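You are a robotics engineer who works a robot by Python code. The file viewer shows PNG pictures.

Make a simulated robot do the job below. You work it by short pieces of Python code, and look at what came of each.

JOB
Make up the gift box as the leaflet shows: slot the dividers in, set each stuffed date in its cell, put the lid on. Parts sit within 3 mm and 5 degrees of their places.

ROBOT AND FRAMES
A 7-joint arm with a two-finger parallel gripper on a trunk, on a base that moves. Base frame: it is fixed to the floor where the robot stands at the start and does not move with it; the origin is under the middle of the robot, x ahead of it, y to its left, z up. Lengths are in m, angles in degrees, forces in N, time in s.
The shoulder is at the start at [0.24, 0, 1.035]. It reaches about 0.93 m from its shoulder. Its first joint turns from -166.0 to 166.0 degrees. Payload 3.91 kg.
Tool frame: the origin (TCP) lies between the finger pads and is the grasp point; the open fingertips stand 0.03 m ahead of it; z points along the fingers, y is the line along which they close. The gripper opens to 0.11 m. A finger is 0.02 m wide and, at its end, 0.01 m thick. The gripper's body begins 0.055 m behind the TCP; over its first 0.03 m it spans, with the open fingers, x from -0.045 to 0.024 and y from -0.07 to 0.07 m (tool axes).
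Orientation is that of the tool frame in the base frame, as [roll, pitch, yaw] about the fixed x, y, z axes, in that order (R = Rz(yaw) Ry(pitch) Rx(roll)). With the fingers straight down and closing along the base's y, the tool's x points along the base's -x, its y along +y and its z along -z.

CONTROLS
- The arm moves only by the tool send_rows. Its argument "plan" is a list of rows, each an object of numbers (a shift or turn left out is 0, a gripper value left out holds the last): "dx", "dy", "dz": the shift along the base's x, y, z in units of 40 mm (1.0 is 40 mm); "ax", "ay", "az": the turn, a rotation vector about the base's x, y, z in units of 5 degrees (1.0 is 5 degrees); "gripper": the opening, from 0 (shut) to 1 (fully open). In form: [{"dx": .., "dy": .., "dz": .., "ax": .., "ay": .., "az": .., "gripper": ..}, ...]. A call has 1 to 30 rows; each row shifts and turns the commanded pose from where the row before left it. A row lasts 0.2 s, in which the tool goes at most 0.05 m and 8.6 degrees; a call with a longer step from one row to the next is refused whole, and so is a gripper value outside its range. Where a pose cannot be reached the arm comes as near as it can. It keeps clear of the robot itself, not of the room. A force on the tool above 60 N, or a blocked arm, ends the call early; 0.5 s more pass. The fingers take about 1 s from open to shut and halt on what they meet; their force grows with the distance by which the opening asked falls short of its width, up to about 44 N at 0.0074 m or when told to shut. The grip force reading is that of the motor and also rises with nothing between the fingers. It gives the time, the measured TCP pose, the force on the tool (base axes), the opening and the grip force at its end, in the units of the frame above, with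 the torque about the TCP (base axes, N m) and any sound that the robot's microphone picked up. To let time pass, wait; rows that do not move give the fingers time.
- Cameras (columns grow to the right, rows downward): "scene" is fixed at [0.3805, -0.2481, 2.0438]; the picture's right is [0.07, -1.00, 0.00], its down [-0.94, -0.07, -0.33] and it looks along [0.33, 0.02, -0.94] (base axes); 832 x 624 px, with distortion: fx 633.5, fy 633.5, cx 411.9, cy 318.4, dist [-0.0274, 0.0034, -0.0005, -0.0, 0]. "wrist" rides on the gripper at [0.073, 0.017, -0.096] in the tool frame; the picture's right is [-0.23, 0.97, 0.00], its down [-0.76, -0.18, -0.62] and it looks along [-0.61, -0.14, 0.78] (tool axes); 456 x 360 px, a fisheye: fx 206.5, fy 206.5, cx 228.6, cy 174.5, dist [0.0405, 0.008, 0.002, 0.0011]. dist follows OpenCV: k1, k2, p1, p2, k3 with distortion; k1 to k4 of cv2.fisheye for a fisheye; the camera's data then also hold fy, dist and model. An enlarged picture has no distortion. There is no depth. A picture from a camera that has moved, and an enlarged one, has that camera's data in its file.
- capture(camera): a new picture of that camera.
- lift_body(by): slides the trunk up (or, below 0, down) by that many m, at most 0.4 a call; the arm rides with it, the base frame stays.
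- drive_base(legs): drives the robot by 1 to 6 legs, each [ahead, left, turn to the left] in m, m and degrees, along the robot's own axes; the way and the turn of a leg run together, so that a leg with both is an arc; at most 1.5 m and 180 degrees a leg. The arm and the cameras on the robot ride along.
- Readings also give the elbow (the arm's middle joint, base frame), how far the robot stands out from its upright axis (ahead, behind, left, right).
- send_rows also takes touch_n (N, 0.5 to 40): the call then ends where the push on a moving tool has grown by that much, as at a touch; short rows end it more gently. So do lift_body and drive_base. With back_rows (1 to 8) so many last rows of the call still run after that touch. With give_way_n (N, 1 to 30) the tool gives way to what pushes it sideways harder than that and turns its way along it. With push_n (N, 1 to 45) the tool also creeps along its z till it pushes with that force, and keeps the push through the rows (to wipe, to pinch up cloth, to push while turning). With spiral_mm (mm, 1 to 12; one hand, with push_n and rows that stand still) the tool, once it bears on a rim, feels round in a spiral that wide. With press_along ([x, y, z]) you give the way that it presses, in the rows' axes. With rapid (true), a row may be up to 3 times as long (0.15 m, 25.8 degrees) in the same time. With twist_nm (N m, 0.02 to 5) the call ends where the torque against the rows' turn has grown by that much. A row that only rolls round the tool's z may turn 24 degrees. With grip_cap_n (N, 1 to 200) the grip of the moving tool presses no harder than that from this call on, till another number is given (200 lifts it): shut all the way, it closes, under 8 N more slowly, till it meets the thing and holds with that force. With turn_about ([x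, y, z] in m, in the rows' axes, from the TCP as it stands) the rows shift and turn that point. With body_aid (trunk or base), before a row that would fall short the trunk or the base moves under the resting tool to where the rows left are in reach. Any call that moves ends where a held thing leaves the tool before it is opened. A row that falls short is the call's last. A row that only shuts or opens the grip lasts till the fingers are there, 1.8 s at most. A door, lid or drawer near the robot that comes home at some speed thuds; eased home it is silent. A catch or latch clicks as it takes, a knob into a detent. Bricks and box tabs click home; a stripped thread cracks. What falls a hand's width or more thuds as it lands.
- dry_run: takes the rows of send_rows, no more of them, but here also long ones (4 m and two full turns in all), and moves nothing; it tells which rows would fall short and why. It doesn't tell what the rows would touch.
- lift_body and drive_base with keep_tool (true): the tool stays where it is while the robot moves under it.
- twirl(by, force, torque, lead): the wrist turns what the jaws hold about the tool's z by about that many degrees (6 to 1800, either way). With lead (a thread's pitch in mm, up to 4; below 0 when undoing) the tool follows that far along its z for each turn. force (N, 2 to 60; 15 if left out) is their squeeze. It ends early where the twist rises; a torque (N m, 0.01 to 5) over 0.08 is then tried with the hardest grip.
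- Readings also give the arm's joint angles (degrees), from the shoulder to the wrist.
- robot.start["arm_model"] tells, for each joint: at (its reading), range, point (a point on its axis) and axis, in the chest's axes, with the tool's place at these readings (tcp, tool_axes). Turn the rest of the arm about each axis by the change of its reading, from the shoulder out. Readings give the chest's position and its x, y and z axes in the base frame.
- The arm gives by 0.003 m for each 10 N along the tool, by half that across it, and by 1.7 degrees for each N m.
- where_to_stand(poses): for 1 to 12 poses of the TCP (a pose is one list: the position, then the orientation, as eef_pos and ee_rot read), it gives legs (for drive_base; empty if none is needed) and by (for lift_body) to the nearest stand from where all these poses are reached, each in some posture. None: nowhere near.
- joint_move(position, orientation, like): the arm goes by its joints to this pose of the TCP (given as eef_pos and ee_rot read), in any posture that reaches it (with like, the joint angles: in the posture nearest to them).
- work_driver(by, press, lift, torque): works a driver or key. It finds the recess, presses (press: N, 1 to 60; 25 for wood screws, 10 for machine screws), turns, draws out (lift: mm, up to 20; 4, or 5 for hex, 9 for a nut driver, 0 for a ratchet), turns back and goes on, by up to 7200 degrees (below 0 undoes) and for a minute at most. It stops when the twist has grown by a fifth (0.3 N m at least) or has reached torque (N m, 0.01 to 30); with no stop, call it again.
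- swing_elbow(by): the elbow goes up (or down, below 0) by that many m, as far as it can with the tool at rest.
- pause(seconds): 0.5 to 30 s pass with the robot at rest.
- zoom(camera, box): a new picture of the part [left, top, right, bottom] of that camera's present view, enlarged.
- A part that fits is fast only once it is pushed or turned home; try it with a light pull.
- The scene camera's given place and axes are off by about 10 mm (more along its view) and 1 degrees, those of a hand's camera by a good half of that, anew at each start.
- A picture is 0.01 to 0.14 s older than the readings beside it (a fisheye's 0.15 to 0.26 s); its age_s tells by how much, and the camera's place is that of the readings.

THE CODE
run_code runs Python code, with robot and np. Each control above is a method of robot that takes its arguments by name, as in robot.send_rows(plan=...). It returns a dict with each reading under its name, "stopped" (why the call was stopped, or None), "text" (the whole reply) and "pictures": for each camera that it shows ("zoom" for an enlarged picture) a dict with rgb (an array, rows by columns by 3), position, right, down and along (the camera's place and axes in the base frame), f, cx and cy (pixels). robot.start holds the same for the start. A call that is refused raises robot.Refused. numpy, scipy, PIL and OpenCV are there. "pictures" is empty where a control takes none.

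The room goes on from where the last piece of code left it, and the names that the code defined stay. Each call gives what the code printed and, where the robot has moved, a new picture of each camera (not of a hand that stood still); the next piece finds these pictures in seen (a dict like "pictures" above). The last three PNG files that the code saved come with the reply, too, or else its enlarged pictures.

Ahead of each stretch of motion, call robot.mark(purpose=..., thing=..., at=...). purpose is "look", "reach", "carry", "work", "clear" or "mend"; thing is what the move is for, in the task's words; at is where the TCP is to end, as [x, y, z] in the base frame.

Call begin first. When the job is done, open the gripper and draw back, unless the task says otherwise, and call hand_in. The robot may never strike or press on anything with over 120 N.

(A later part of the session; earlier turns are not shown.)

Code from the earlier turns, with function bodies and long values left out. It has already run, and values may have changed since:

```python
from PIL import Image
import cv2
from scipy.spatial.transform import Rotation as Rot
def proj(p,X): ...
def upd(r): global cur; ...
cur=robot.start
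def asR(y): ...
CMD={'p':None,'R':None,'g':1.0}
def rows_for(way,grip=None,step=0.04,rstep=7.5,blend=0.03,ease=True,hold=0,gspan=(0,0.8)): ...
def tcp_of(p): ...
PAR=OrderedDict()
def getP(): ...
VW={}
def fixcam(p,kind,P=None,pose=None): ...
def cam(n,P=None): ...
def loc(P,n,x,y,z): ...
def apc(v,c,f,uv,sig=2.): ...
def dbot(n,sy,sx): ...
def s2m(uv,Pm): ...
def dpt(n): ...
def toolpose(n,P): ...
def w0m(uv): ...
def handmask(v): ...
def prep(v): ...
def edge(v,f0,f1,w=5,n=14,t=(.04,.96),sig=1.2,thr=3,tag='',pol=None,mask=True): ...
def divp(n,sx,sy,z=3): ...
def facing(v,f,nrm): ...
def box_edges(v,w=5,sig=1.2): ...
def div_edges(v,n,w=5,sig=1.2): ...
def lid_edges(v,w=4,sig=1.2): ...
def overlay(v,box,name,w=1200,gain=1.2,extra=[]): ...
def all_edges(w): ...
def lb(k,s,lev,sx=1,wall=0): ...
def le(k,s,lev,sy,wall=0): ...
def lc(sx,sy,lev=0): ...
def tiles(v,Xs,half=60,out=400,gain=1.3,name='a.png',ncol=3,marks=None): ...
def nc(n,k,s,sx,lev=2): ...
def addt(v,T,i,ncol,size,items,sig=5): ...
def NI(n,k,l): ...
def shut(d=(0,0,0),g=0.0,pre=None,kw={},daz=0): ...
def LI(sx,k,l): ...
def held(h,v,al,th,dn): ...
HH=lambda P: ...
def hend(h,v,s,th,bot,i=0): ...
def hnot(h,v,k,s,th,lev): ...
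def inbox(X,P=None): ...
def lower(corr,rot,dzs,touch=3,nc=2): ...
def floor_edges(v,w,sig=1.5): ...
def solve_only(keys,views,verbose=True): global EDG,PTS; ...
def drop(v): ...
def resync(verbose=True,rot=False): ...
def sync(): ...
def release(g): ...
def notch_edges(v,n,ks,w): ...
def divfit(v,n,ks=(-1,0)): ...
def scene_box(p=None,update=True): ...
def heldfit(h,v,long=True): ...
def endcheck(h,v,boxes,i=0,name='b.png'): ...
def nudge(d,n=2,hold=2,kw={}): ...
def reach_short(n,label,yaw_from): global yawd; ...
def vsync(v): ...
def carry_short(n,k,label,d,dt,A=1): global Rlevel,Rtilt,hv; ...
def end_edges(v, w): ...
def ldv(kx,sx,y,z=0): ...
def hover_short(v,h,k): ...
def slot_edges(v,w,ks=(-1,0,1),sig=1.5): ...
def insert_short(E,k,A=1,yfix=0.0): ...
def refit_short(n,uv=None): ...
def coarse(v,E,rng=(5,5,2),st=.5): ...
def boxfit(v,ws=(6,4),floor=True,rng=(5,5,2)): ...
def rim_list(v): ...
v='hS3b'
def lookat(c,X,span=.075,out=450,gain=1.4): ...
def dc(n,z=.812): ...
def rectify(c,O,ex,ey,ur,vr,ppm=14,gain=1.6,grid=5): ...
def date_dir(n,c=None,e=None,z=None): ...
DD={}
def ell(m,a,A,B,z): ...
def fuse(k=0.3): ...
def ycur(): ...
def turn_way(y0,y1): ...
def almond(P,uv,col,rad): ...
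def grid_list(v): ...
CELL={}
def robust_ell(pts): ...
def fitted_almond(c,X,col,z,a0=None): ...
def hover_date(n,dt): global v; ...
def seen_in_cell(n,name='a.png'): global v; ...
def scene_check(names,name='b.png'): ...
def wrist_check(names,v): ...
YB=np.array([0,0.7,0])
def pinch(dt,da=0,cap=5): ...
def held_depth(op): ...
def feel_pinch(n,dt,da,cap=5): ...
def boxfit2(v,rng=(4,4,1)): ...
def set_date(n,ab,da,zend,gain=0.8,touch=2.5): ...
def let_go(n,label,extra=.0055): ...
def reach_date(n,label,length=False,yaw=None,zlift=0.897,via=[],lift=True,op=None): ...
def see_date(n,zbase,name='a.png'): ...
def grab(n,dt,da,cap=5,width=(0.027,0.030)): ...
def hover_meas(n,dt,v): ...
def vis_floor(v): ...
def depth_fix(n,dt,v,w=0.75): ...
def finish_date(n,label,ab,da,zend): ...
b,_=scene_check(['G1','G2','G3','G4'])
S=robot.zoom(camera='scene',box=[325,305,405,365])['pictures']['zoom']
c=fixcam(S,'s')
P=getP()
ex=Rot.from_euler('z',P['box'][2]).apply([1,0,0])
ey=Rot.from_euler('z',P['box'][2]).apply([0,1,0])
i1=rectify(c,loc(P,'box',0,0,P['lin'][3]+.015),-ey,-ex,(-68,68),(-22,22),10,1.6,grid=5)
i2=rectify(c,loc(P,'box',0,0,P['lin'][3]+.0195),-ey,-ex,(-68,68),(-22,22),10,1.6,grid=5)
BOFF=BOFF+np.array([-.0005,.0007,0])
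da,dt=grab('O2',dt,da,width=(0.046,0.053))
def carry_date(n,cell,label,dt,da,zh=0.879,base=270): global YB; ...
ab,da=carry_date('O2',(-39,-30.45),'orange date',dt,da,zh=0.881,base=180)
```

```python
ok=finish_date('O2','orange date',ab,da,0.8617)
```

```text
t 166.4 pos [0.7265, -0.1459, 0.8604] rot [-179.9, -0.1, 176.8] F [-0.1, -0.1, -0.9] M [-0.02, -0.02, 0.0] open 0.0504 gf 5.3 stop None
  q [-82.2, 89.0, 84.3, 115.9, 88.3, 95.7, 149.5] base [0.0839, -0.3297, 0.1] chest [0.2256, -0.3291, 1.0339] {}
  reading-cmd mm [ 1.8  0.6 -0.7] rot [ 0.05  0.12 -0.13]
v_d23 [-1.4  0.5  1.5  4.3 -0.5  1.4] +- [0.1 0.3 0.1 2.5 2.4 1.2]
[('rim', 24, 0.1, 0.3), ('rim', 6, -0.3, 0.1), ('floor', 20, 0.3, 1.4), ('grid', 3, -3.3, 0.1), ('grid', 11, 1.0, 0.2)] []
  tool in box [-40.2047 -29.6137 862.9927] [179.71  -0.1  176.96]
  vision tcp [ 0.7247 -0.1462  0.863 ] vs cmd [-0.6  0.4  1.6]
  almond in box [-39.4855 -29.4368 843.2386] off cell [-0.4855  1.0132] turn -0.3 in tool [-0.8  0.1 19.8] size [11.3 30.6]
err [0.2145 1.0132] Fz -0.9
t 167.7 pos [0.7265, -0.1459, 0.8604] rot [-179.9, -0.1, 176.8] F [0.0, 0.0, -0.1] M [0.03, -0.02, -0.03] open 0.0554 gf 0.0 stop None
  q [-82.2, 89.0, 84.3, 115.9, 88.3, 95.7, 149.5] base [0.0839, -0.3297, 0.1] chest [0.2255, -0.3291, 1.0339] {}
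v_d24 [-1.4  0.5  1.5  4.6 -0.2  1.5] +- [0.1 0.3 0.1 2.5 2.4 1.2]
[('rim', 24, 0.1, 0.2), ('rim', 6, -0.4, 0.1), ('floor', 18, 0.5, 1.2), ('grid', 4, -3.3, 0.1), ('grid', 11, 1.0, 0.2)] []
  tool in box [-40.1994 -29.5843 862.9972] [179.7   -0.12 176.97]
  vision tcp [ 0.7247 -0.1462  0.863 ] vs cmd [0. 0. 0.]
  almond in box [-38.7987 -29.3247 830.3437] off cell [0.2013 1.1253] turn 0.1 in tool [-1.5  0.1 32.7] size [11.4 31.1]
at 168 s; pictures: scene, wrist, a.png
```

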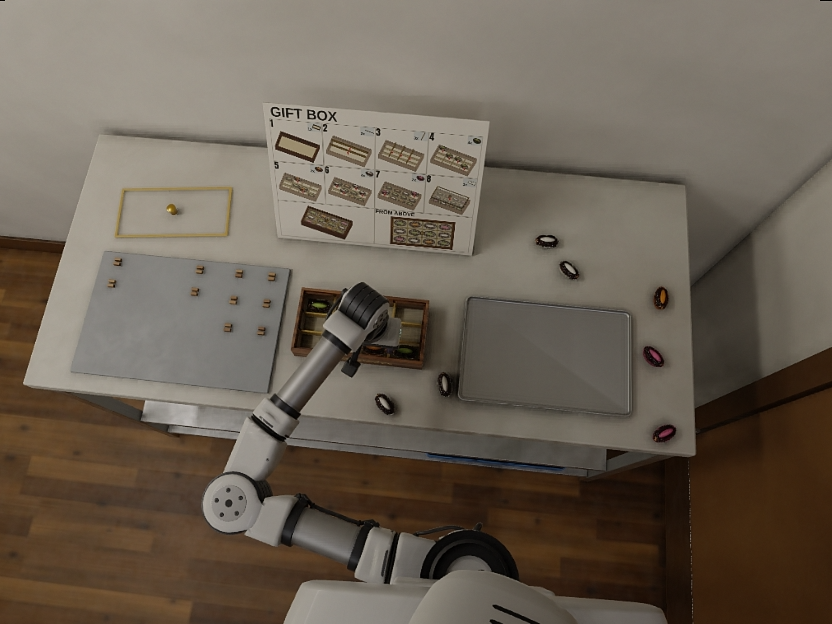

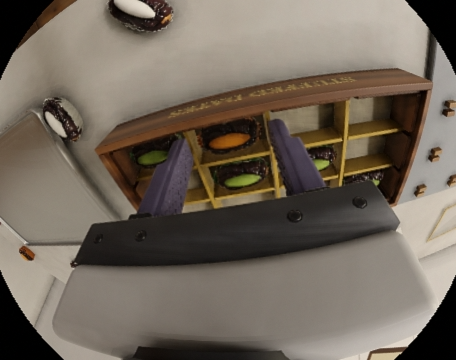

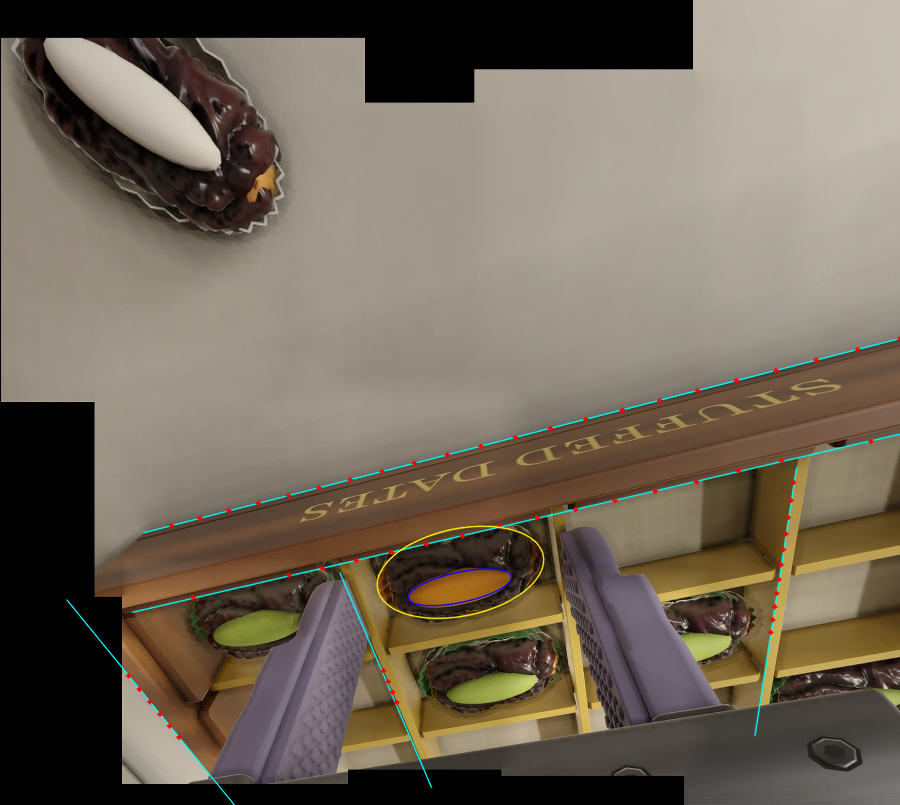

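```python
CMD['p'][2]-=.001;CMD['p'][0]+=.0005
m,da,dt=reach_date('O1','orange date',length=True,yaw=DD['O1'][1]+90)
b,_=scene_check(['G1','G2','G3','G4','O2'])
```

```text
t 172.0 pos [0.8737, -0.7312, 0.8416] rot [-179.7, -0.2, -97.5] F [-0.3, -0.1, 0.0] M [-0.02, 0.0, -0.02] open 0.0614 gf 0.0 stop None
  q [10.8, 93.1, 94.1, 51.1, 85.2, 88.6, 35.6] base [0.0839, -0.3297, 0.1] chest [0.2249, -0.3287, 1.033] {}
  err mm [-0.8  0.4 -0.5] deg [-0.24 -0.27 -0.29]
  reading-cmd mm [-0.7 -0.3 -0.4] rot [-0.03 -0.29 -0.09]
  almond [ 0.8751 -0.7306] in tool mm [-1.2 -0.6 20.3] turn 1.3 size [11.3 30.3]
box [ 766.3 -118.5  -44.2] moved [ 0.2 -0.2 -0.9]
  G1 off cell [-1.8 -0.5] turn 0.2 size [10.9 31.2]
  G2 off cell [0.9 1.3] turn -0.1 size [10.8 31.3]
  G3 off cell [-0.2  1.3] turn -0.1 size [10.8 31.3]
  G4 off cell [-0.6 -2. ] turn 0.2 size [10.6 31.1]
  O2 off cell [ 0.5 -0.1] turn -0.3 size [10.7 31.3]
at 172 s; pictures: scene, wrist, a.png, b.png
```

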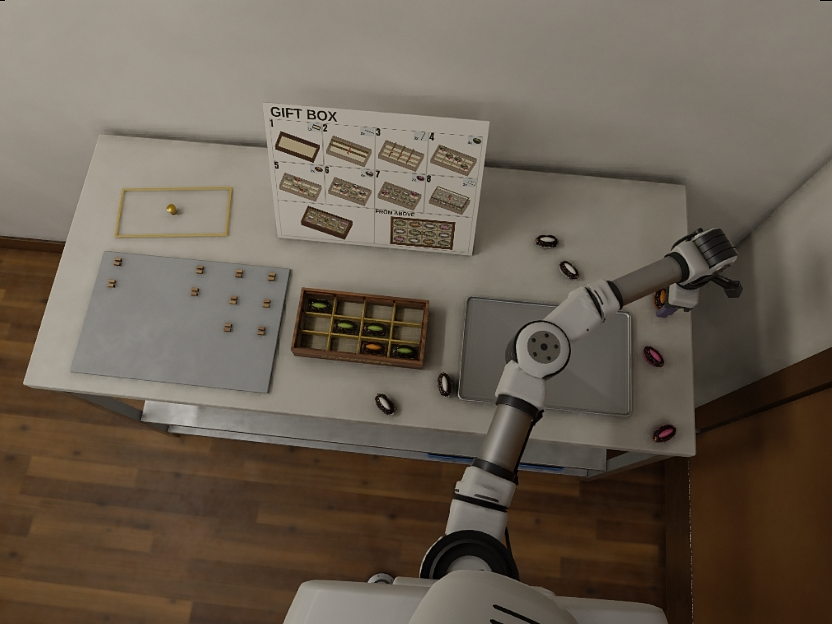

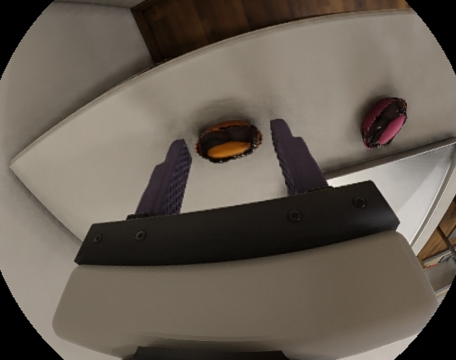

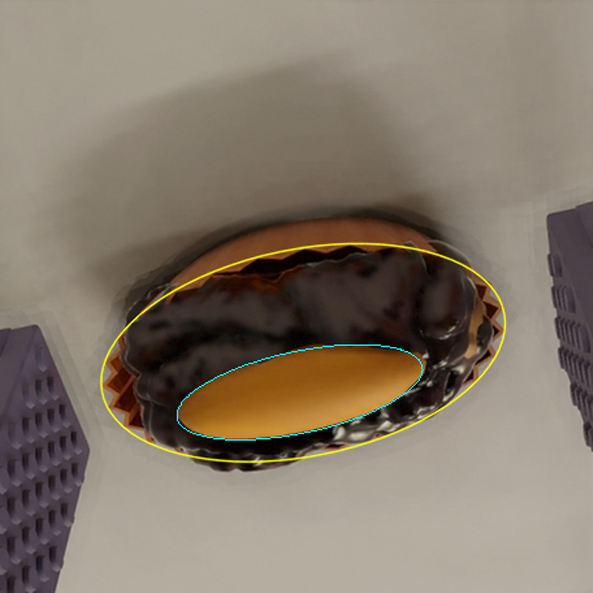

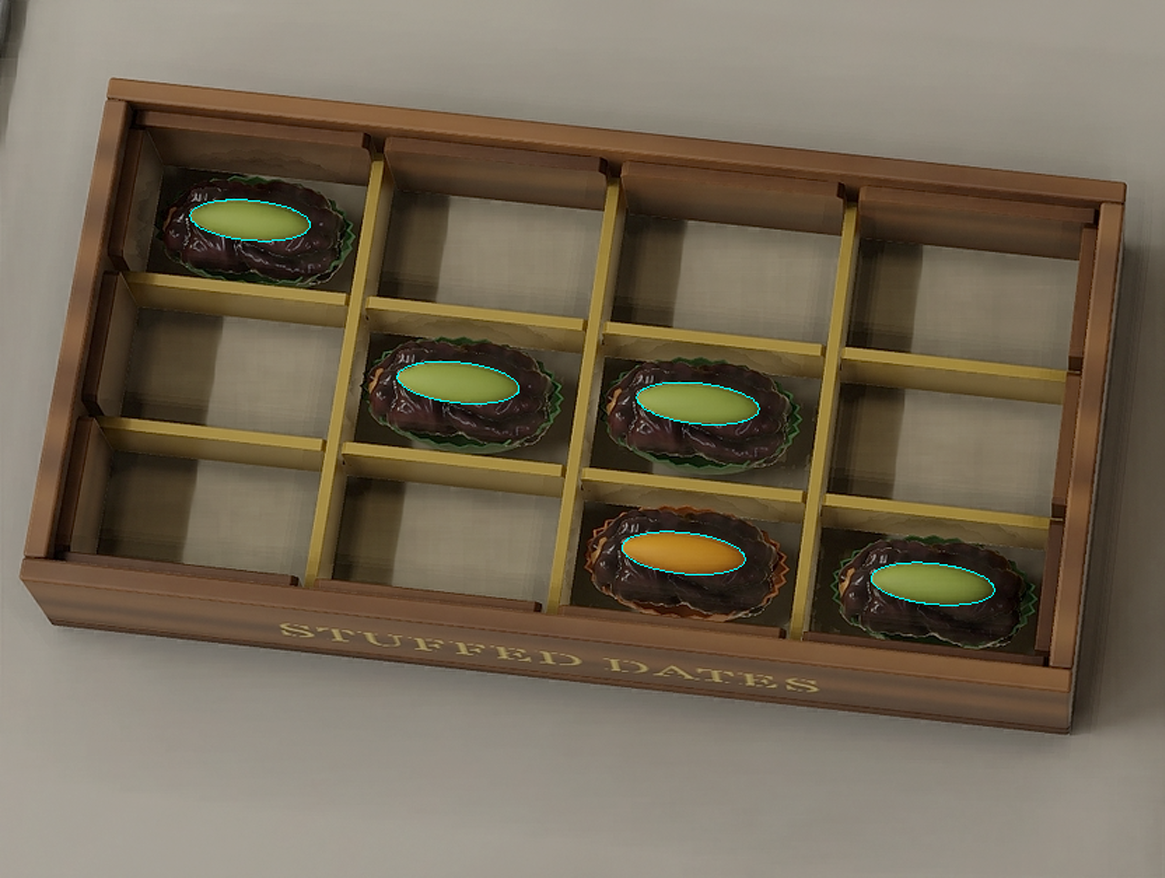

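```python
PAR['box'][0]=b
da,dt=grab('O1',dt,da,width=(0.049,0.052))
ab,da=carry_date('O1',(39,30.45),'orange date',dt,da,zh=0.881,base=180)
```

```text
t 174.5 pos [0.8752, -0.7333, 0.842] rot [-179.7, -0.2, -97.5] F [0.1, 0.0, -0.3] M [0.0, 0.03, -0.02] open 0.0502 gf 6.0 stop None
  q [10.9, 93.2, 94.1, 50.9, 85.1, 88.5, 35.8] base [0.0839, -0.3297, 0.1] chest [0.2248, -0.3287, 1.033] {}
  reading-cmd mm [ 0.6 -0.6  0.4] rot [-0.22 -0.25 -0.22]
  almond [ 0.8752 -0.7302] in tool mm [-1.8  0.1 20.4] turn 1.7 size [11.5 31. ]
t 179.2 pos [0.8065, -0.0909, 0.8811] rot [-179.7, -0.3, 175.6] F [-0.6, -0.2, -0.2] M [0.0, -0.01, -0.02] open 0.0502 gf 5.8 stop None
  q [-73.6, 91.3, 84.1, 94.6, 87.9, 95.9, 163.2] base [0.0839, -0.3297, 0.1] chest [0.2257, -0.3286, 1.0369] {}
  reading-cmd mm [ 2.9 -1.5  0.2] rot [-0.23  0.23 -0.13]
v_d26 [-1.3 -0.5  1.2  2.9  0.7 -0.6] +- [0.1 0.2 0.1 1.5 1.8 0.9]
[('rim', 12, -0.6, 0.7), ('rim', 6, 0.2, 0.5), ('rim', 21, 0.4, 0.5), ('floor', 9, 0.6, 1.5), ('floor', 13, 1.7, 1.5), ('floor', 18, -0.8, 1.4), ('grid', 18, 0.7, 0.2), ('grid', 20, -0.6, 0.2), ('grid', 14, -3.5, 0.1)] []
  tool in box [ 38.1794  28.6686 882.3827] [-179.92   -0.27  175.68]
  vision tcp [ 0.8052 -0.0909  0.8824] vs cmd [ 0.3 -1.1  1.3]
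  almond in box [ 39.9119  28.6793 861.9251] off cell [ 0.9119 -1.7707] turn -0.4 in tool [-1.8  0.1 20.4] size [11.3 30.8]
at 179 s; pictures: scene, wrist, a.png
```

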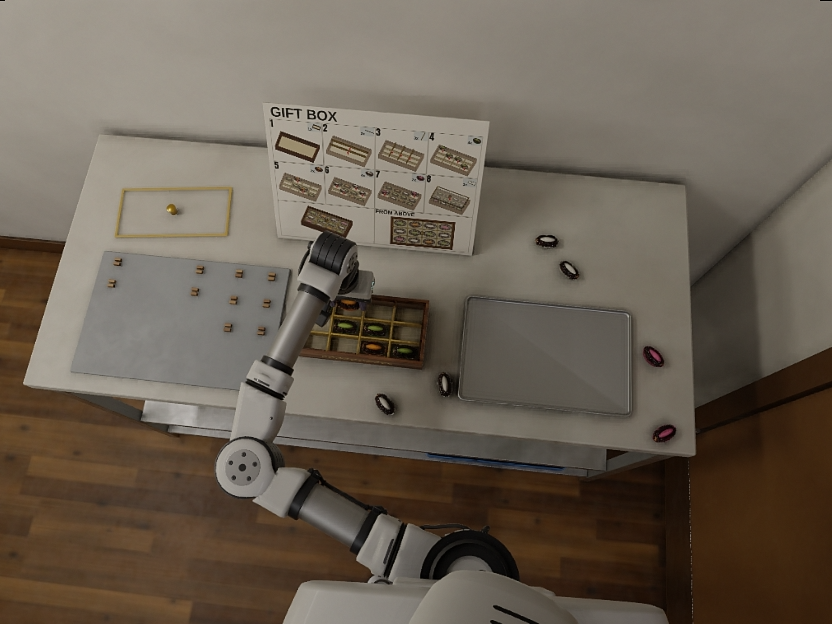

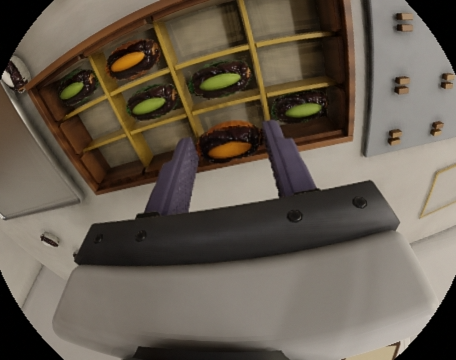

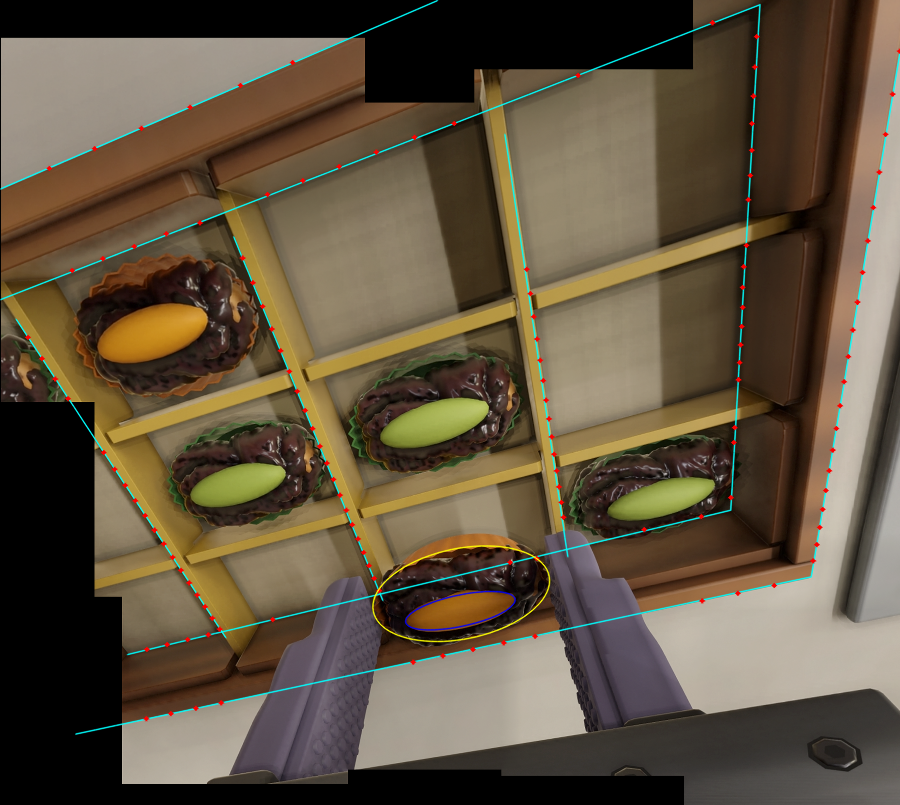

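```python
ok=finish_date('O1','orange date',ab,da,0.8617)
```

```text
t 181.0 pos [0.8023, -0.0885, 0.8604] rot [-179.8, -0.1, 175.6] F [0.4, 0.2, 0.5] M [-0.01, 0.0, -0.01] open 0.0502 gf 5.6 stop None
  q [-74.4, 89.8, 85.8, 95.3, 89.4, 94.3, 163.4] base [0.0839, -0.3297, 0.1] chest [0.2258, -0.3286, 1.0369] {}
  reading-cmd mm [-0.7  1.2 -0.9] rot [-0.29  0.19 -0.15]
v_d27 [ 3.  -0.7 -0.2  4.9 -0.1  0.6] +- [0.2 0.1 0.1 1.7 2.1 1.2]
[('rim', 8, 1.3, 1.7), ('rim', 20, -0.2, 0.1), ('floor', 9, -1.6, 0.2), ('floor', 18, -0.8, 1.7), ('grid', 9, 2.9, 0.2), ('grid', 16, 1.5, 0.2), ('grid', 13, -3.0, 0.2)] []
  tool in box [ 40.0377  30.9391 860.992 ] [-179.98   -0.18  175.74]
  vision tcp [ 0.8072 -0.0888  0.861 ] vs cmd [ 3.5  0.2 -0.3]
  almond in box [ 41.8041  30.9216 840.537 ] off cell [2.8041 0.4716] turn -0.7 in tool [-1.8  0.  20.4] size [11.2 30.7]
err [3.5041 0.4716] Fz 0.5
NOT RELEASED
at 181 s; pictures: scene, wrist, a.png
```

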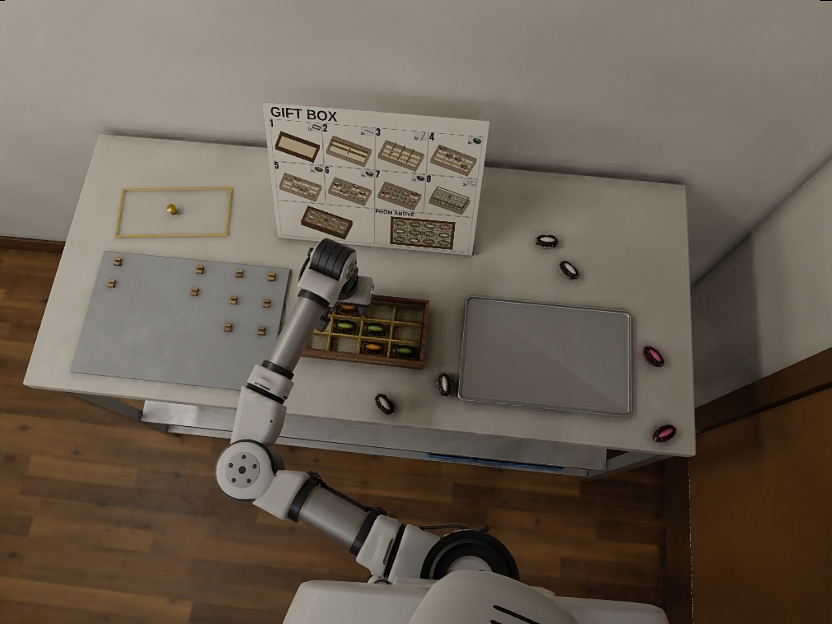

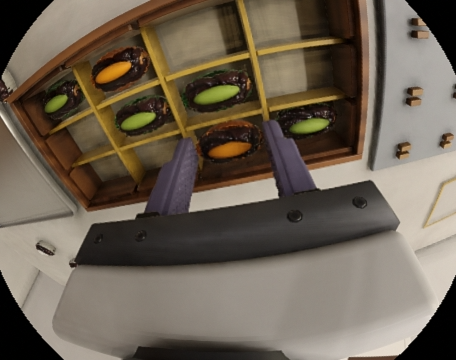

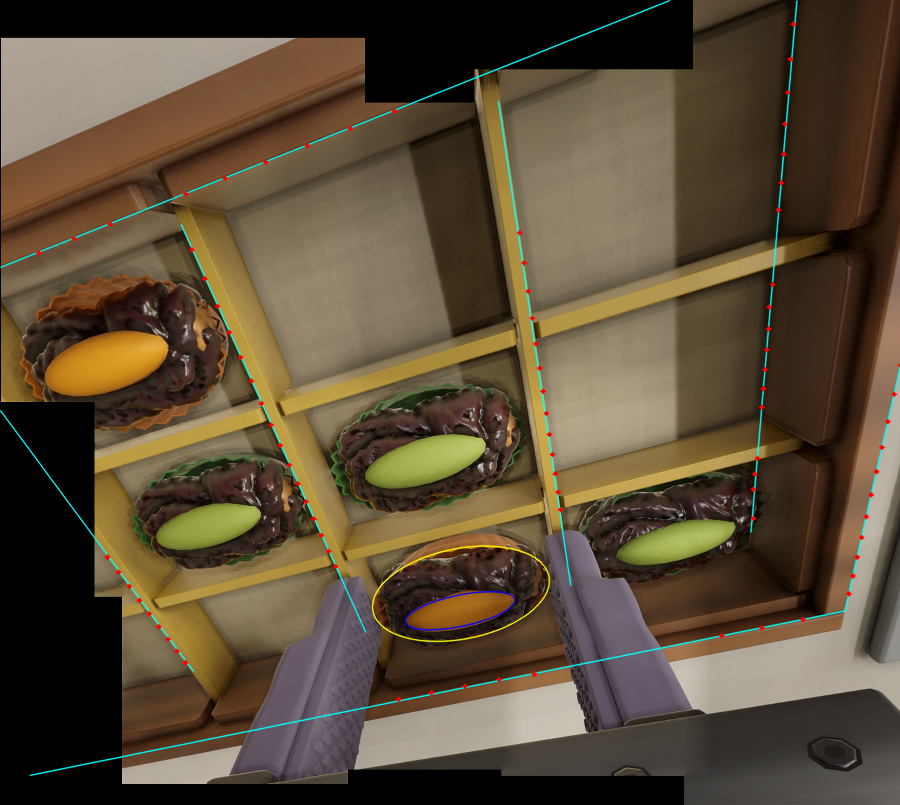

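```python
def grid_list(v):
    P=getP();cb=inbox(cam(v)['position']);o=[]
    def gp(x,y): return lambda P:loc(P,'box',x,y,P['lin'][3]+HH(P)-.0005)
    for k in(-1,0,1):
        y=k*P['lin'][5];s=np.sign(y-cb[1]);o.append((gp(-.05,y+s*.0015),gp(.05,y+s*.0015)))
    for k in(-1,1):
        x=k*P['lin'][6]/2;s=np.sign(x-cb[0]);o.append((gp(x+s*.0015,-.115),gp(x+s*.0015,.115)))
    return o
def coarse(v,E,rng=(5,5,2),st=.5):
    prep(v);g=VW[v]['g'];f=cv2.GaussianBlur(np.log(g[...,2]+8)*2-np.log(g[...,0]+8),(0,0),1.5);m=VW[v]['m'];P=getP();c=cam(v);H,W=f.shape
    X=[];N=[]
    for f0,f1 in E:
        A,B=f0(P),f1(P);Xs=A+np.outer(np.linspace(.03,.97,50),B-A);Xs=Xs[((Xs-c['position'])@c['along'])>.03]
        if not len(Xs): continue
        U=proj(c,Xs);d=proj(c,Xs+(B-A)*1e-3)-U;d/=np.linalg.norm(d,axis=1,keepdims=True)
        ok=(U[:,0]>5)&(U[:,0]<W-5)&(U[:,1]>5)&(U[:,1]<H-5);X.append(Xs[ok]);N.append(np.c_[-d[:,1],d[:,0]][ok])
    X=np.vstack(X);N=np.vstack(N);best=(-1,None);c0=(CMD['p']-VW[v]['tcp'][0])*1000*.6
    for dz in np.arange(-rng[2],rng[2]+.1,1.):
        for dx in np.arange(-rng[0],rng[0]+.1,st):
            for dy in np.arange(-rng[1],rng[1]+.1,st):
                U=proj(c,X-np.array([dx,dy,dz])/1000);a=(U+4*N).round().astype(int);b=(U-4*N).round().astype(int)
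                for q in(a,b): q[:,0]=q[:,0].clip(0,W-1);q[:,1]=q[:,1].clip(0,H-1)
                s=(np.minimum(np.abs(f[a[:,1],a[:,0]]-f[b[:,1],b[:,0]]),.9)*~(m[a[:,1],a[:,0]]|m[b[:,1],b[:,0]])).sum()*np.exp(-((dx-c0[0])**2+(dy-c0[1])**2)/60)
                if s>best[0]: best=(s,(dx,dy,dz))
    PAR['v_'+v][0][:3]+=np.array(best[1])/1000;return best
CMD['p']=CMD['p']-np.array([.0035,.0002,-.0003])
boxfit2(v);vsync(v);ab,da=hover_meas('O1',dt,v);print((ab+YB)[:2]-CELL['O1'])
```

```text
v_d27 [-2.2 -0.4 -0.3  5.1 -0.6  1.3] +- [0.1 0.1 0.1 1.6 1.8 0.9]
[('rim', 5, 0.4, 0.4), ('rim', 21, 0.1, 0.4), ('floor', 5, 0.7, 0.9), ('floor', 14, 1.4, 1.5), ('floor', 19, -0.5, 1.6), ('grid', 10, 2.2, 0.3), ('grid', 15, 0.9, 0.3), ('grid', 15, -3.2, 0.2), ('grid', 13, -1.4, 1.1), ('grid', 14, 0.3, 1.3)] []
  tool in box [ 34.9179  30.9924 860.9172] [-179.99   -0.15  175.78]
  vision tcp [ 0.8021 -0.0885  0.8609] vs cmd [-1.6  0.5 -0.4]
  almond in box [ 36.6174  31.1513 840.4632] off cell [-2.3826  0.7013] turn -0.1 in tool [-1.7  0.2 20.4] size [11.4 30.9]
[-1.6826  0.7013]
at 181 s; pictures: a.png
```

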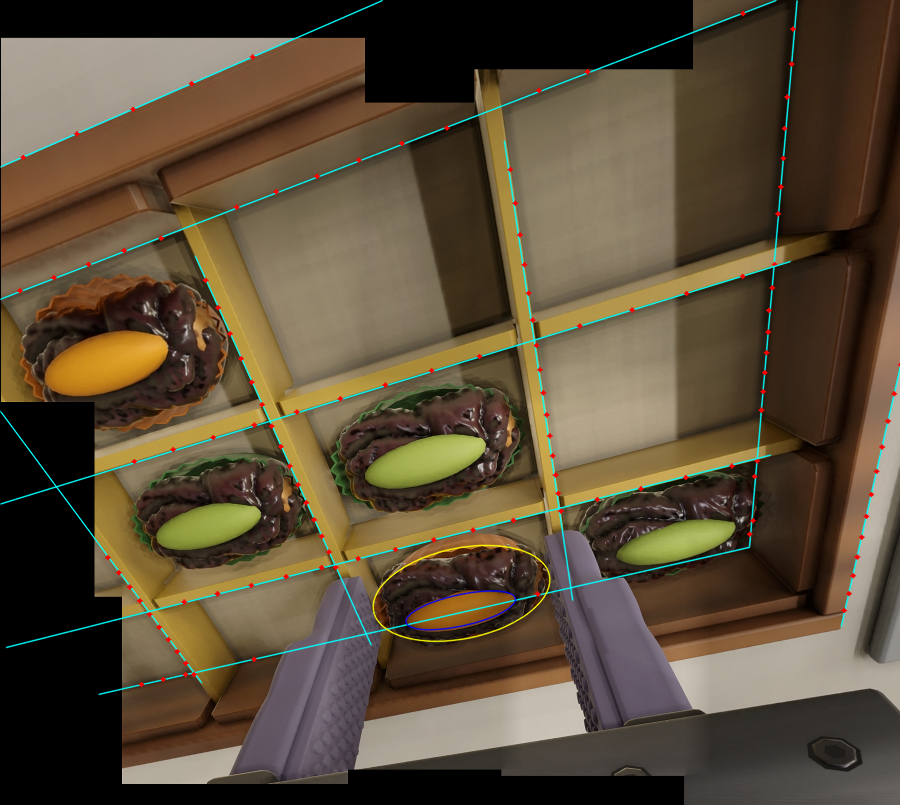

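```python
r=upd(robot.send_rows(plan=[dict(dx=.9/40),dict(dx=0.),dict(dx=0.)],touch_n=2.5));CMD['p']=CMD['p']+[.0009,0,0]
ab,da=hover_date('O1',dt);err=(ab+YB)[:2]-CELL['O1'];print(err)
assert np.linalg.norm(err)<1.9 and cur['force'][2]<1.4
let_go('O1','orange date')
m,da,dt=reach_date('W1','white date',length=True,yaw=DD['W1'][1]+90)
b,_=scene_check(['G1','O1'])
```

```text
t 181.8 pos [0.8045, -0.0897, 0.8589] rot [-179.7, -0.2, 175.6] F [-1.0, 0.4, -0.1] M [-0.03, -0.02, 0.03] open 0.0502 gf 5.0 stop None
  q [-74.2, 89.8, 85.8, 95.2, 89.4, 94.3, 163.3] base [0.0839, -0.3297, 0.1] chest [0.2257, -0.3286, 1.0369] {}
  reading-cmd mm [ 1.2 -2.2 -1.9] rot [-0.35  0.18 -0.08]
v_d28 [-0.4  2.1  1.4  0.9  2.1  0.7] +- [0.1 0.1 0.1 1.5 1.5 0.8]
[('rim', 3, -0.3, 0.1), ('rim', 4, 0.4, 0.2), ('rim', 21, 0.0, 0.4), ('floor', 5, -1.0, 0.6), ('floor', 13, 1.7, 1.5), ('floor', 18, -0.4, 1.9), ('grid', 10, 1.4, 0.1), ('grid', 15, -1.5, 0.3), ('grid', 14, -2.1, 0.2), ('grid', 14, -0.5, 0.2)] []
  tool in box [ 36.2625  30.0673 860.5704] [-179.69   -0.28  175.81]
  vision tcp [ 0.8034 -0.0895  0.8606] vs cmd [-0.1 -0.   0.5]
  almond in box [ 37.9739  29.9882 840.1123] off cell [-1.0261 -0.4618] turn -0.3 in tool [-1.8  0.1 20.4] size [11.3 30.8]
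[-0.3261 -0.4618]
t 183.5 pos [0.8045, -0.0897, 0.8589] rot [-179.7, -0.1, 175.8] F [-0.6, 0.5, 0.2] M [-0.03, 0.03, -0.01] open 0.0581 gf 0.0 stop None
  q [-74.2, 89.8, 85.8, 95.2, 89.4, 94.3, 163.3] base [0.0839, -0.3297, 0.1] chest [0.2257, -0.3286, 1.0369] {}
t 187.2 pos [0.9907, -0.4947, 0.8413] rot [-179.8, -0.1, 179.1] F [0.0, -0.8, 0.1] M [-0.02, 0.0, -0.03] open 0.0613 gf 0.0 stop None
  q [-10.5, 90.7, 89.5, 48.4, 89.4, 90.7, 142.9] base [0.0839, -0.3298, 0.1] chest [0.2248, -0.329, 1.0366] {}
  err mm [ 1.8 -0.6 -0.8] deg [-0.2   0.1  -0.38]
  reading-cmd mm [ 1.5 -0.  -0.5] rot [-0.47  0.18 -0.24]
  almond [ 0.9878 -0.4945] in tool mm [ 1.8 -0.2 20.3] turn 1.2 size [11.4 30.9]
box [ 766.3 -118.6  -44.5] moved [ 0.5 -0.6 -1.2]
  G1 off cell [-1.9 -0.4] turn 0.2 size [10.8 31.3]
  O1 off cell [-0.7 -0.9] turn -1.0 size [11.  31.4]
at 187 s; pictures: scene, wrist, a.png, b.png
```

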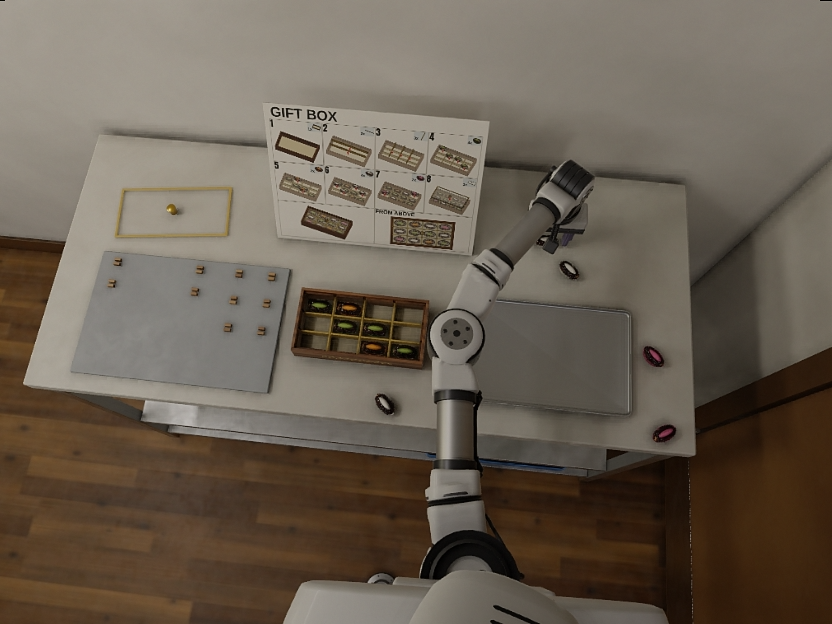

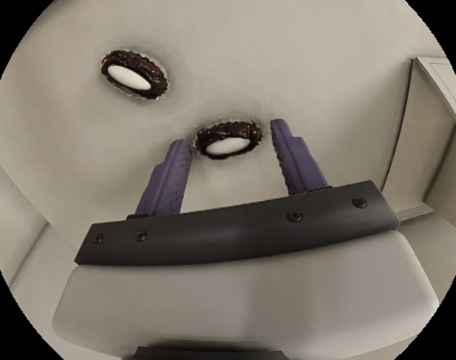

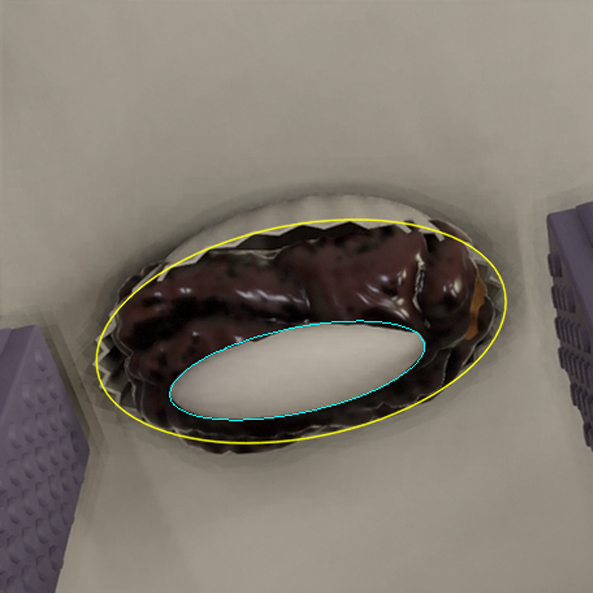

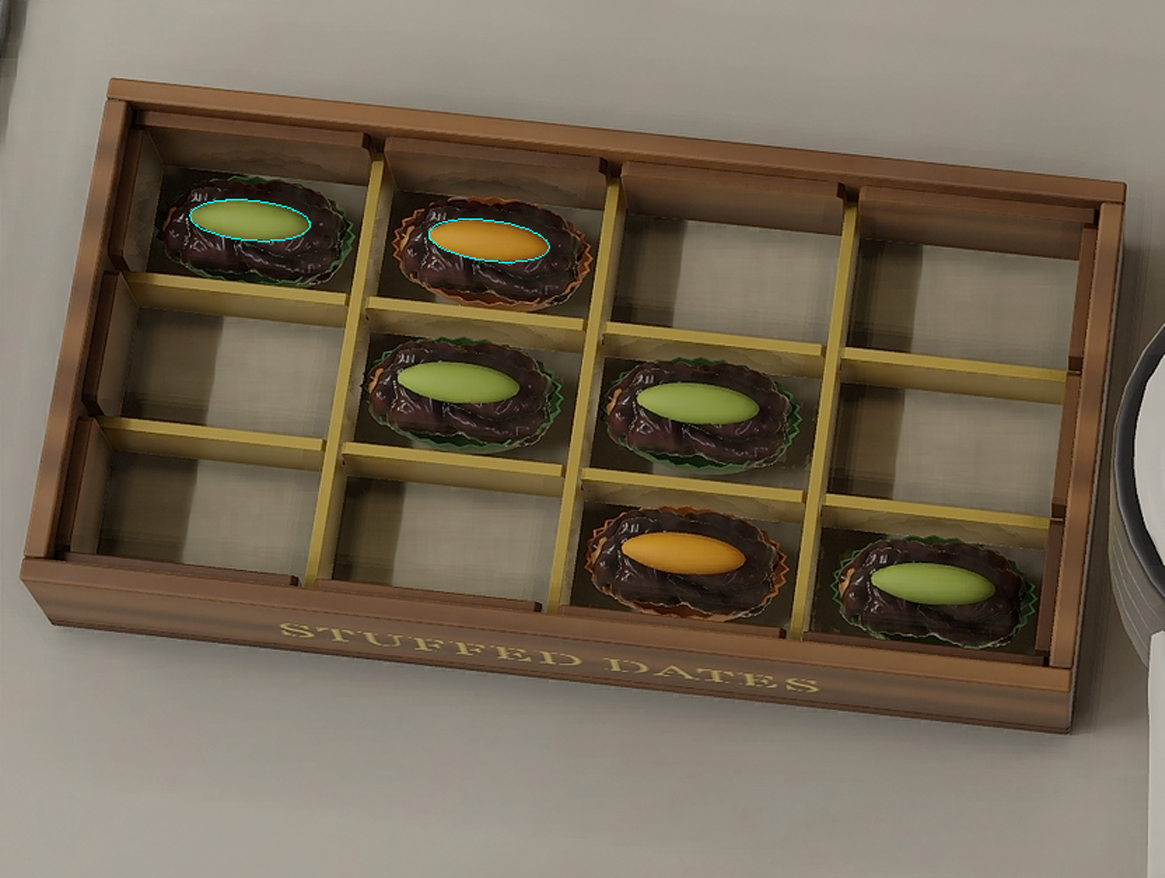

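```python
da,dt=grab('W1',dt,da,width=(0.049,0.052))
ab,da=carry_date('W1',(39,-30.45),'white date',dt,da,zh=0.881,base=180)
print(ab,da)
```

```text
t 189.4 pos [0.9876, -0.4927, 0.8415] rot [-179.8, -0.1, 179.1] F [0.8, 0.3, 0.5] M [-0.02, 0.03, -0.03] open 0.05 gf 5.4 stop None
  q [-11.0, 90.7, 89.5, 49.4, 89.4, 90.7, 142.4] base [0.0839, -0.3297, 0.1] chest [0.2248, -0.3289, 1.0366] {}
  reading-cmd mm [ 0.6  1.9 -0.2] rot [-0.3   0.18 -0.2 ]
  almond [ 0.9881 -0.4937] in tool mm [-0.2  0.2 20.2] turn 0.9 size [11.5 30.9]
t 192.7 pos [0.8001, -0.1496, 0.8793] rot [179.9, 0.0, 176.6] F [0.0, -0.3, 0.0] M [-0.01, -0.01, 0.03] open 0.05 gf 5.4 stop None
  q [-71.3, 91.7, 83.7, 101.3, 87.1, 96.0, 153.2] base [0.0839, -0.3297, 0.1] chest [0.2258, -0.3288, 1.0311] {}
  reading-cmd mm [-2.2  0.8 -1.6] rot [ 0.12  0.06 -0.07]
v_d30 [-1.  -0.8  1.2 -0.3 -1.5  0.6] +- [0.1 0.1 0.1 1.1 2.  0.7]
[('rim', 14, 0.3, 0.3), ('rim', 7, 0.6, 0.4), ('rim', 11, -0.5, 0.3), ('floor', 9, 1.0, 2.0), ('floor', 19, 0.4, 1.6), ('floor', 5, -0.1, 1.7), ('floor', 18, 0.5, 0.7), ('grid', 17, 1.7, 0.5), ('grid', 17, -0.1, 0.1), ('grid', 20, -2.3, 0.5), ('grid', 14, -1.8, 1.4), ('grid', 18, -1.7, 1.3)] []
  tool in box [ 35.1964 -30.4899 880.702 ] [179.9    0.01 176.6 ]
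  vision tcp [ 0.7997 -0.1499  0.8807] vs cmd [-1.9 -0.1  0.4]
  almond in box [ 35.4242 -30.2683 860.4815] off cell [-3.5758  0.1817] turn -0.3 in tool [-0.2  0.2 20.2] size [11.5 30.8]
[ 35.4242 -30.2683 860.4815] -0.26099327139245077
at 193 s; pictures: scene, wrist, a.png
```

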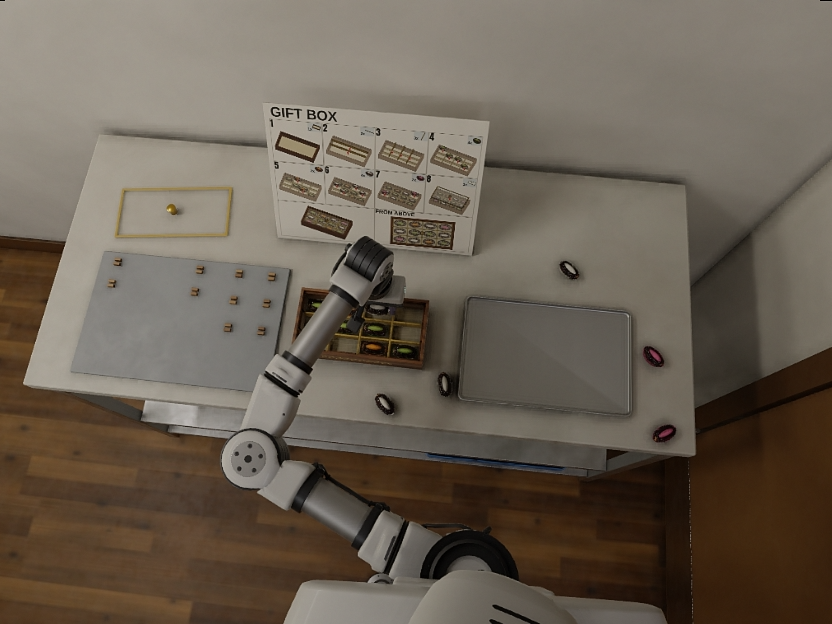

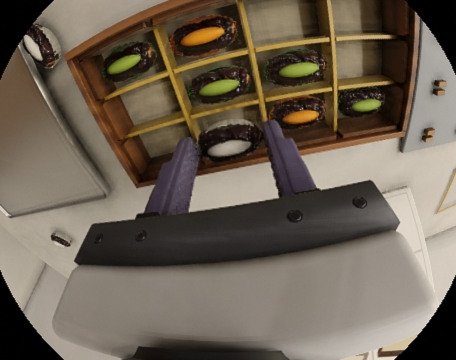

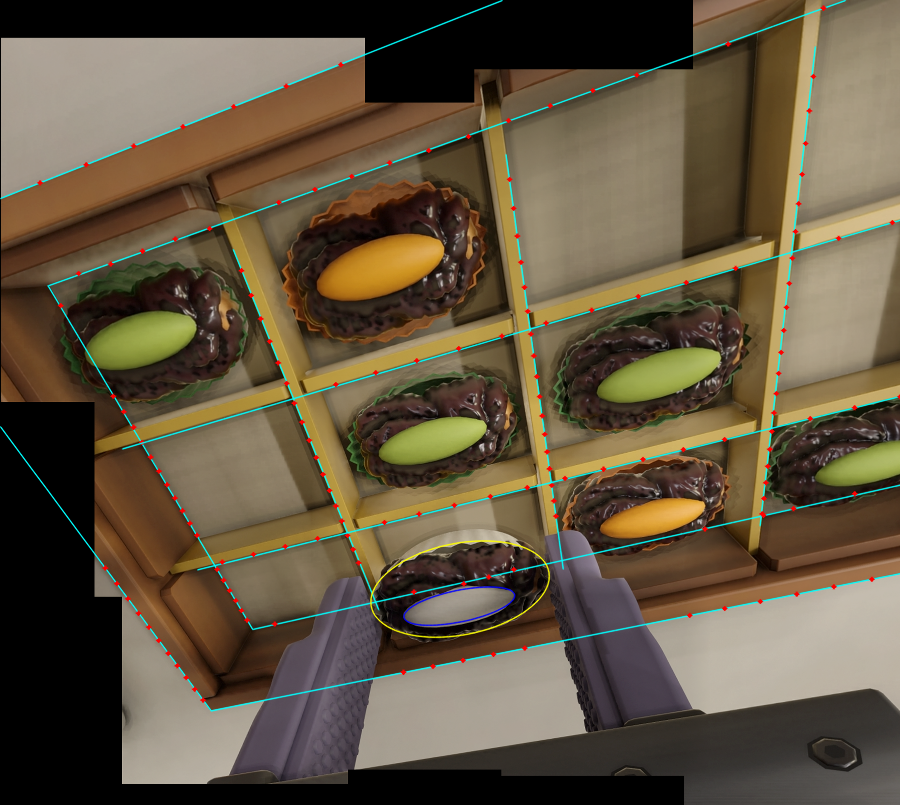

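```python
ok=finish_date('W1','white date',ab,da,0.8617)
print(ok)
```

```text
t 194.5 pos [0.8032, -0.1509, 0.86] rot [-180.0, 0.0, 176.6] F [0.4, -0.6, -0.3] M [-0.01, 0.02, -0.01] open 0.05 gf 5.9 stop None
  q [-70.9, 90.5, 85.3, 101.1, 88.6, 94.6, 153.1] base [0.0839, -0.3297, 0.1] chest [0.2259, -0.3288, 1.0311] {}
  reading-cmd mm [ 1.9 -0.1 -0.7] rot [0.03 0.04 0.03]
v_d31 [-1.8 -1.2  0.3  1.5  0.9  0.5] +- [0.1 0.1 0.1 1.  1.7 0.7]
[('rim', 12, -0.2, 0.3), ('rim', 4, 0.5, 0.1), ('rim', 6, -0.4, 0.3), ('floor', 4, 0.4, 2.3), ('floor', 12, 1.5, 2.1), ('floor', 5, -1.6, 2.8), ('floor', 16, 0.6, 0.9), ('grid', 16, 1.7, 0.2), ('grid', 16, -1.6, 0.2), ('grid', 7, -1.8, 1.0), ('grid', 14, -1.9, 1.2), ('grid', 18, -1.3, 1.2)] []
  tool in box [ 38.2983 -31.0097 862.3643] [179.89  -0.1  176.69]
  vision tcp [ 0.8028 -0.1506  0.8624] vs cmd [-0.1 -0.5  1. ]
  almond in box [ 38.5053 -30.827  842.1435] off cell [-0.4947 -0.377 ] turn -0.5 in tool [-0.2  0.1 20.2] size [11.3 30.8]
err [ 0.2053 -0.377 ] Fz -0.3
t 195.7 pos [0.8032, -0.1509, 0.86] rot [-180.0, 0.0, 176.6] F [-0.1, 0.1, 0.5] M [-0.02, -0.02, -0.01] open 0.0552 gf 0.0 stop None
  q [-70.9, 90.5, 85.3, 101.1, 88.6, 94.6, 153.1] base [0.0839, -0.3297, 0.1] chest [0.2258, -0.3288, 1.0311] {}
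v_d32 [-1.8 -1.7 -0.2  0.6  0.1 -0.7] +- [0.1 0.1 0.1 1.  1.9 0.6]
[('rim', 13, 0.4, 0.4), ('rim', 4, 0.6, 0.4), ('rim', 6, -0.7, 0.2), ('floor', 5, 1.0, 0.5), ('floor', 13, 1.2, 2.5), ('floor', 3, -0.0, 1.2), ('floor', 17, 0.5, 0.8), ('grid', 16, 1.7, 0.4), ('grid', 16, -1.0, 0.3), ('grid', 8, -2.2, 0.2), ('grid', 11, -1.1, 1.4), ('grid', 18, -1.6, 1.4)] []
  tool in box [ 38.3252 -31.4652 861.89  ] [179.94  -0.05 176.62]
  vision tcp [ 0.8028 -0.151   0.8619] vs cmd [ 0.  -0.5 -0.5]
  almond in box [ 38.2393 -31.0696 830.3437] off cell [-0.7607 -0.6196] turn -0.2 in tool [ 0.1  0.4 31.5] size [11.1 30.7]
True
at 196 s; pictures: scene, wrist, a.png
```

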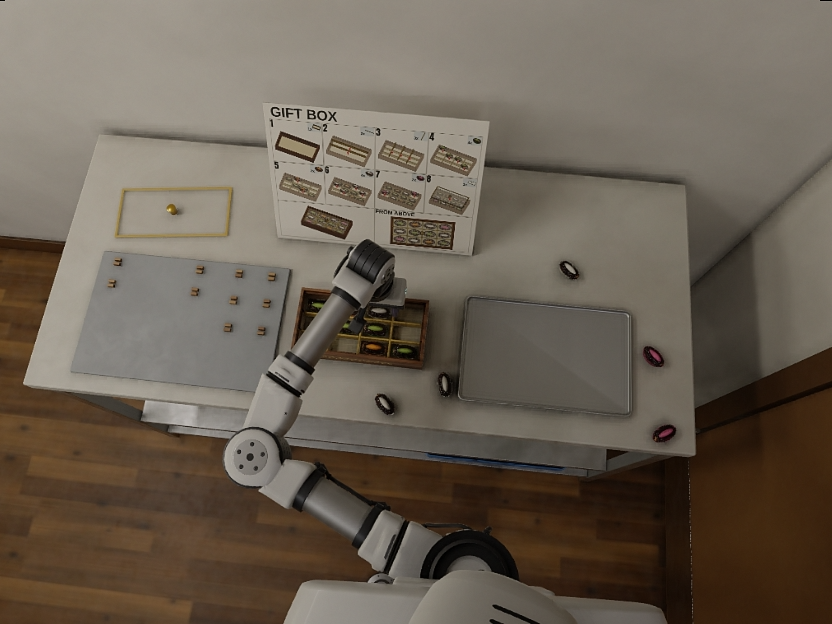

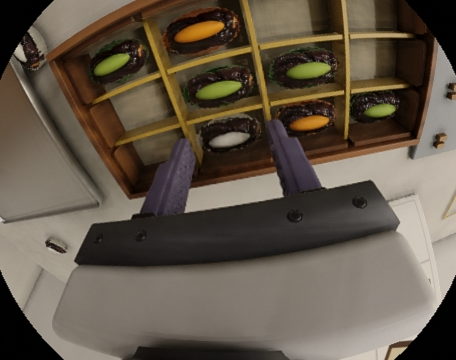

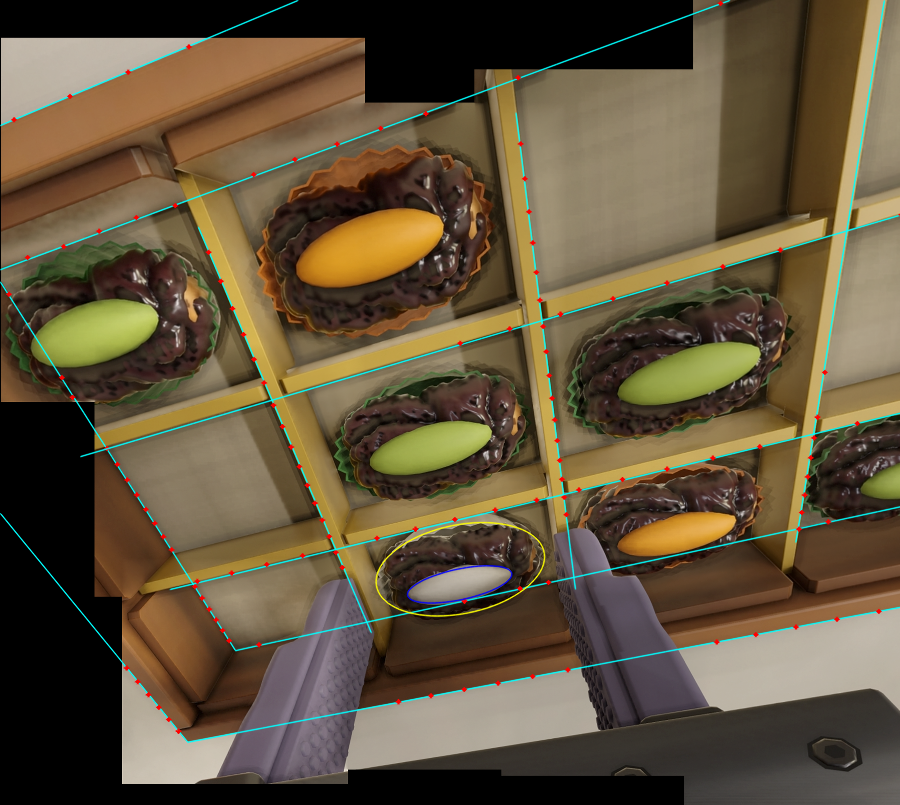

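```python
print(DD['W2'], CMD['yaw'])
m,da,dt=reach_date('W2','white date',length=True,yaw=DD['W2'][1]+90)
print(m,da,dt)
```

```text
(array([ 0.925 , -0.5412]), np.float64(224.2022560812709)) 176.6348760620291
t 200.7 pos [0.924, -0.5412, 0.839] rot [-179.9, -0.3, -46.1] F [0.7, 0.5, -0.1] M [0.0, 0.05, -0.01] open 0.0611 gf 0.1 stop None
  q [-15.0, 93.0, 92.4, 68.9, 86.4, 88.5, -7.8] base [0.0839, -0.3297, 0.1] chest [0.224, -0.3294, 1.034] {}
  err mm [-1.  -0.  -3.1] deg [-0.15 -0.28 -0.3 ]
  reading-cmd mm [-1.4 -0.4 -2.4] rot [-0.04 -0.28 -0.19]
  almond [ 0.9267 -0.5415] in tool mm [ 1.7 -1.5 19.4] turn 1.7 size [11.4 30.9]
[ 0.9267 -0.5415] 1.6842848215781316 [ 0.0017 -0.0015  0.0194]
at 201 s; pictures: scene, wrist, a.png
```

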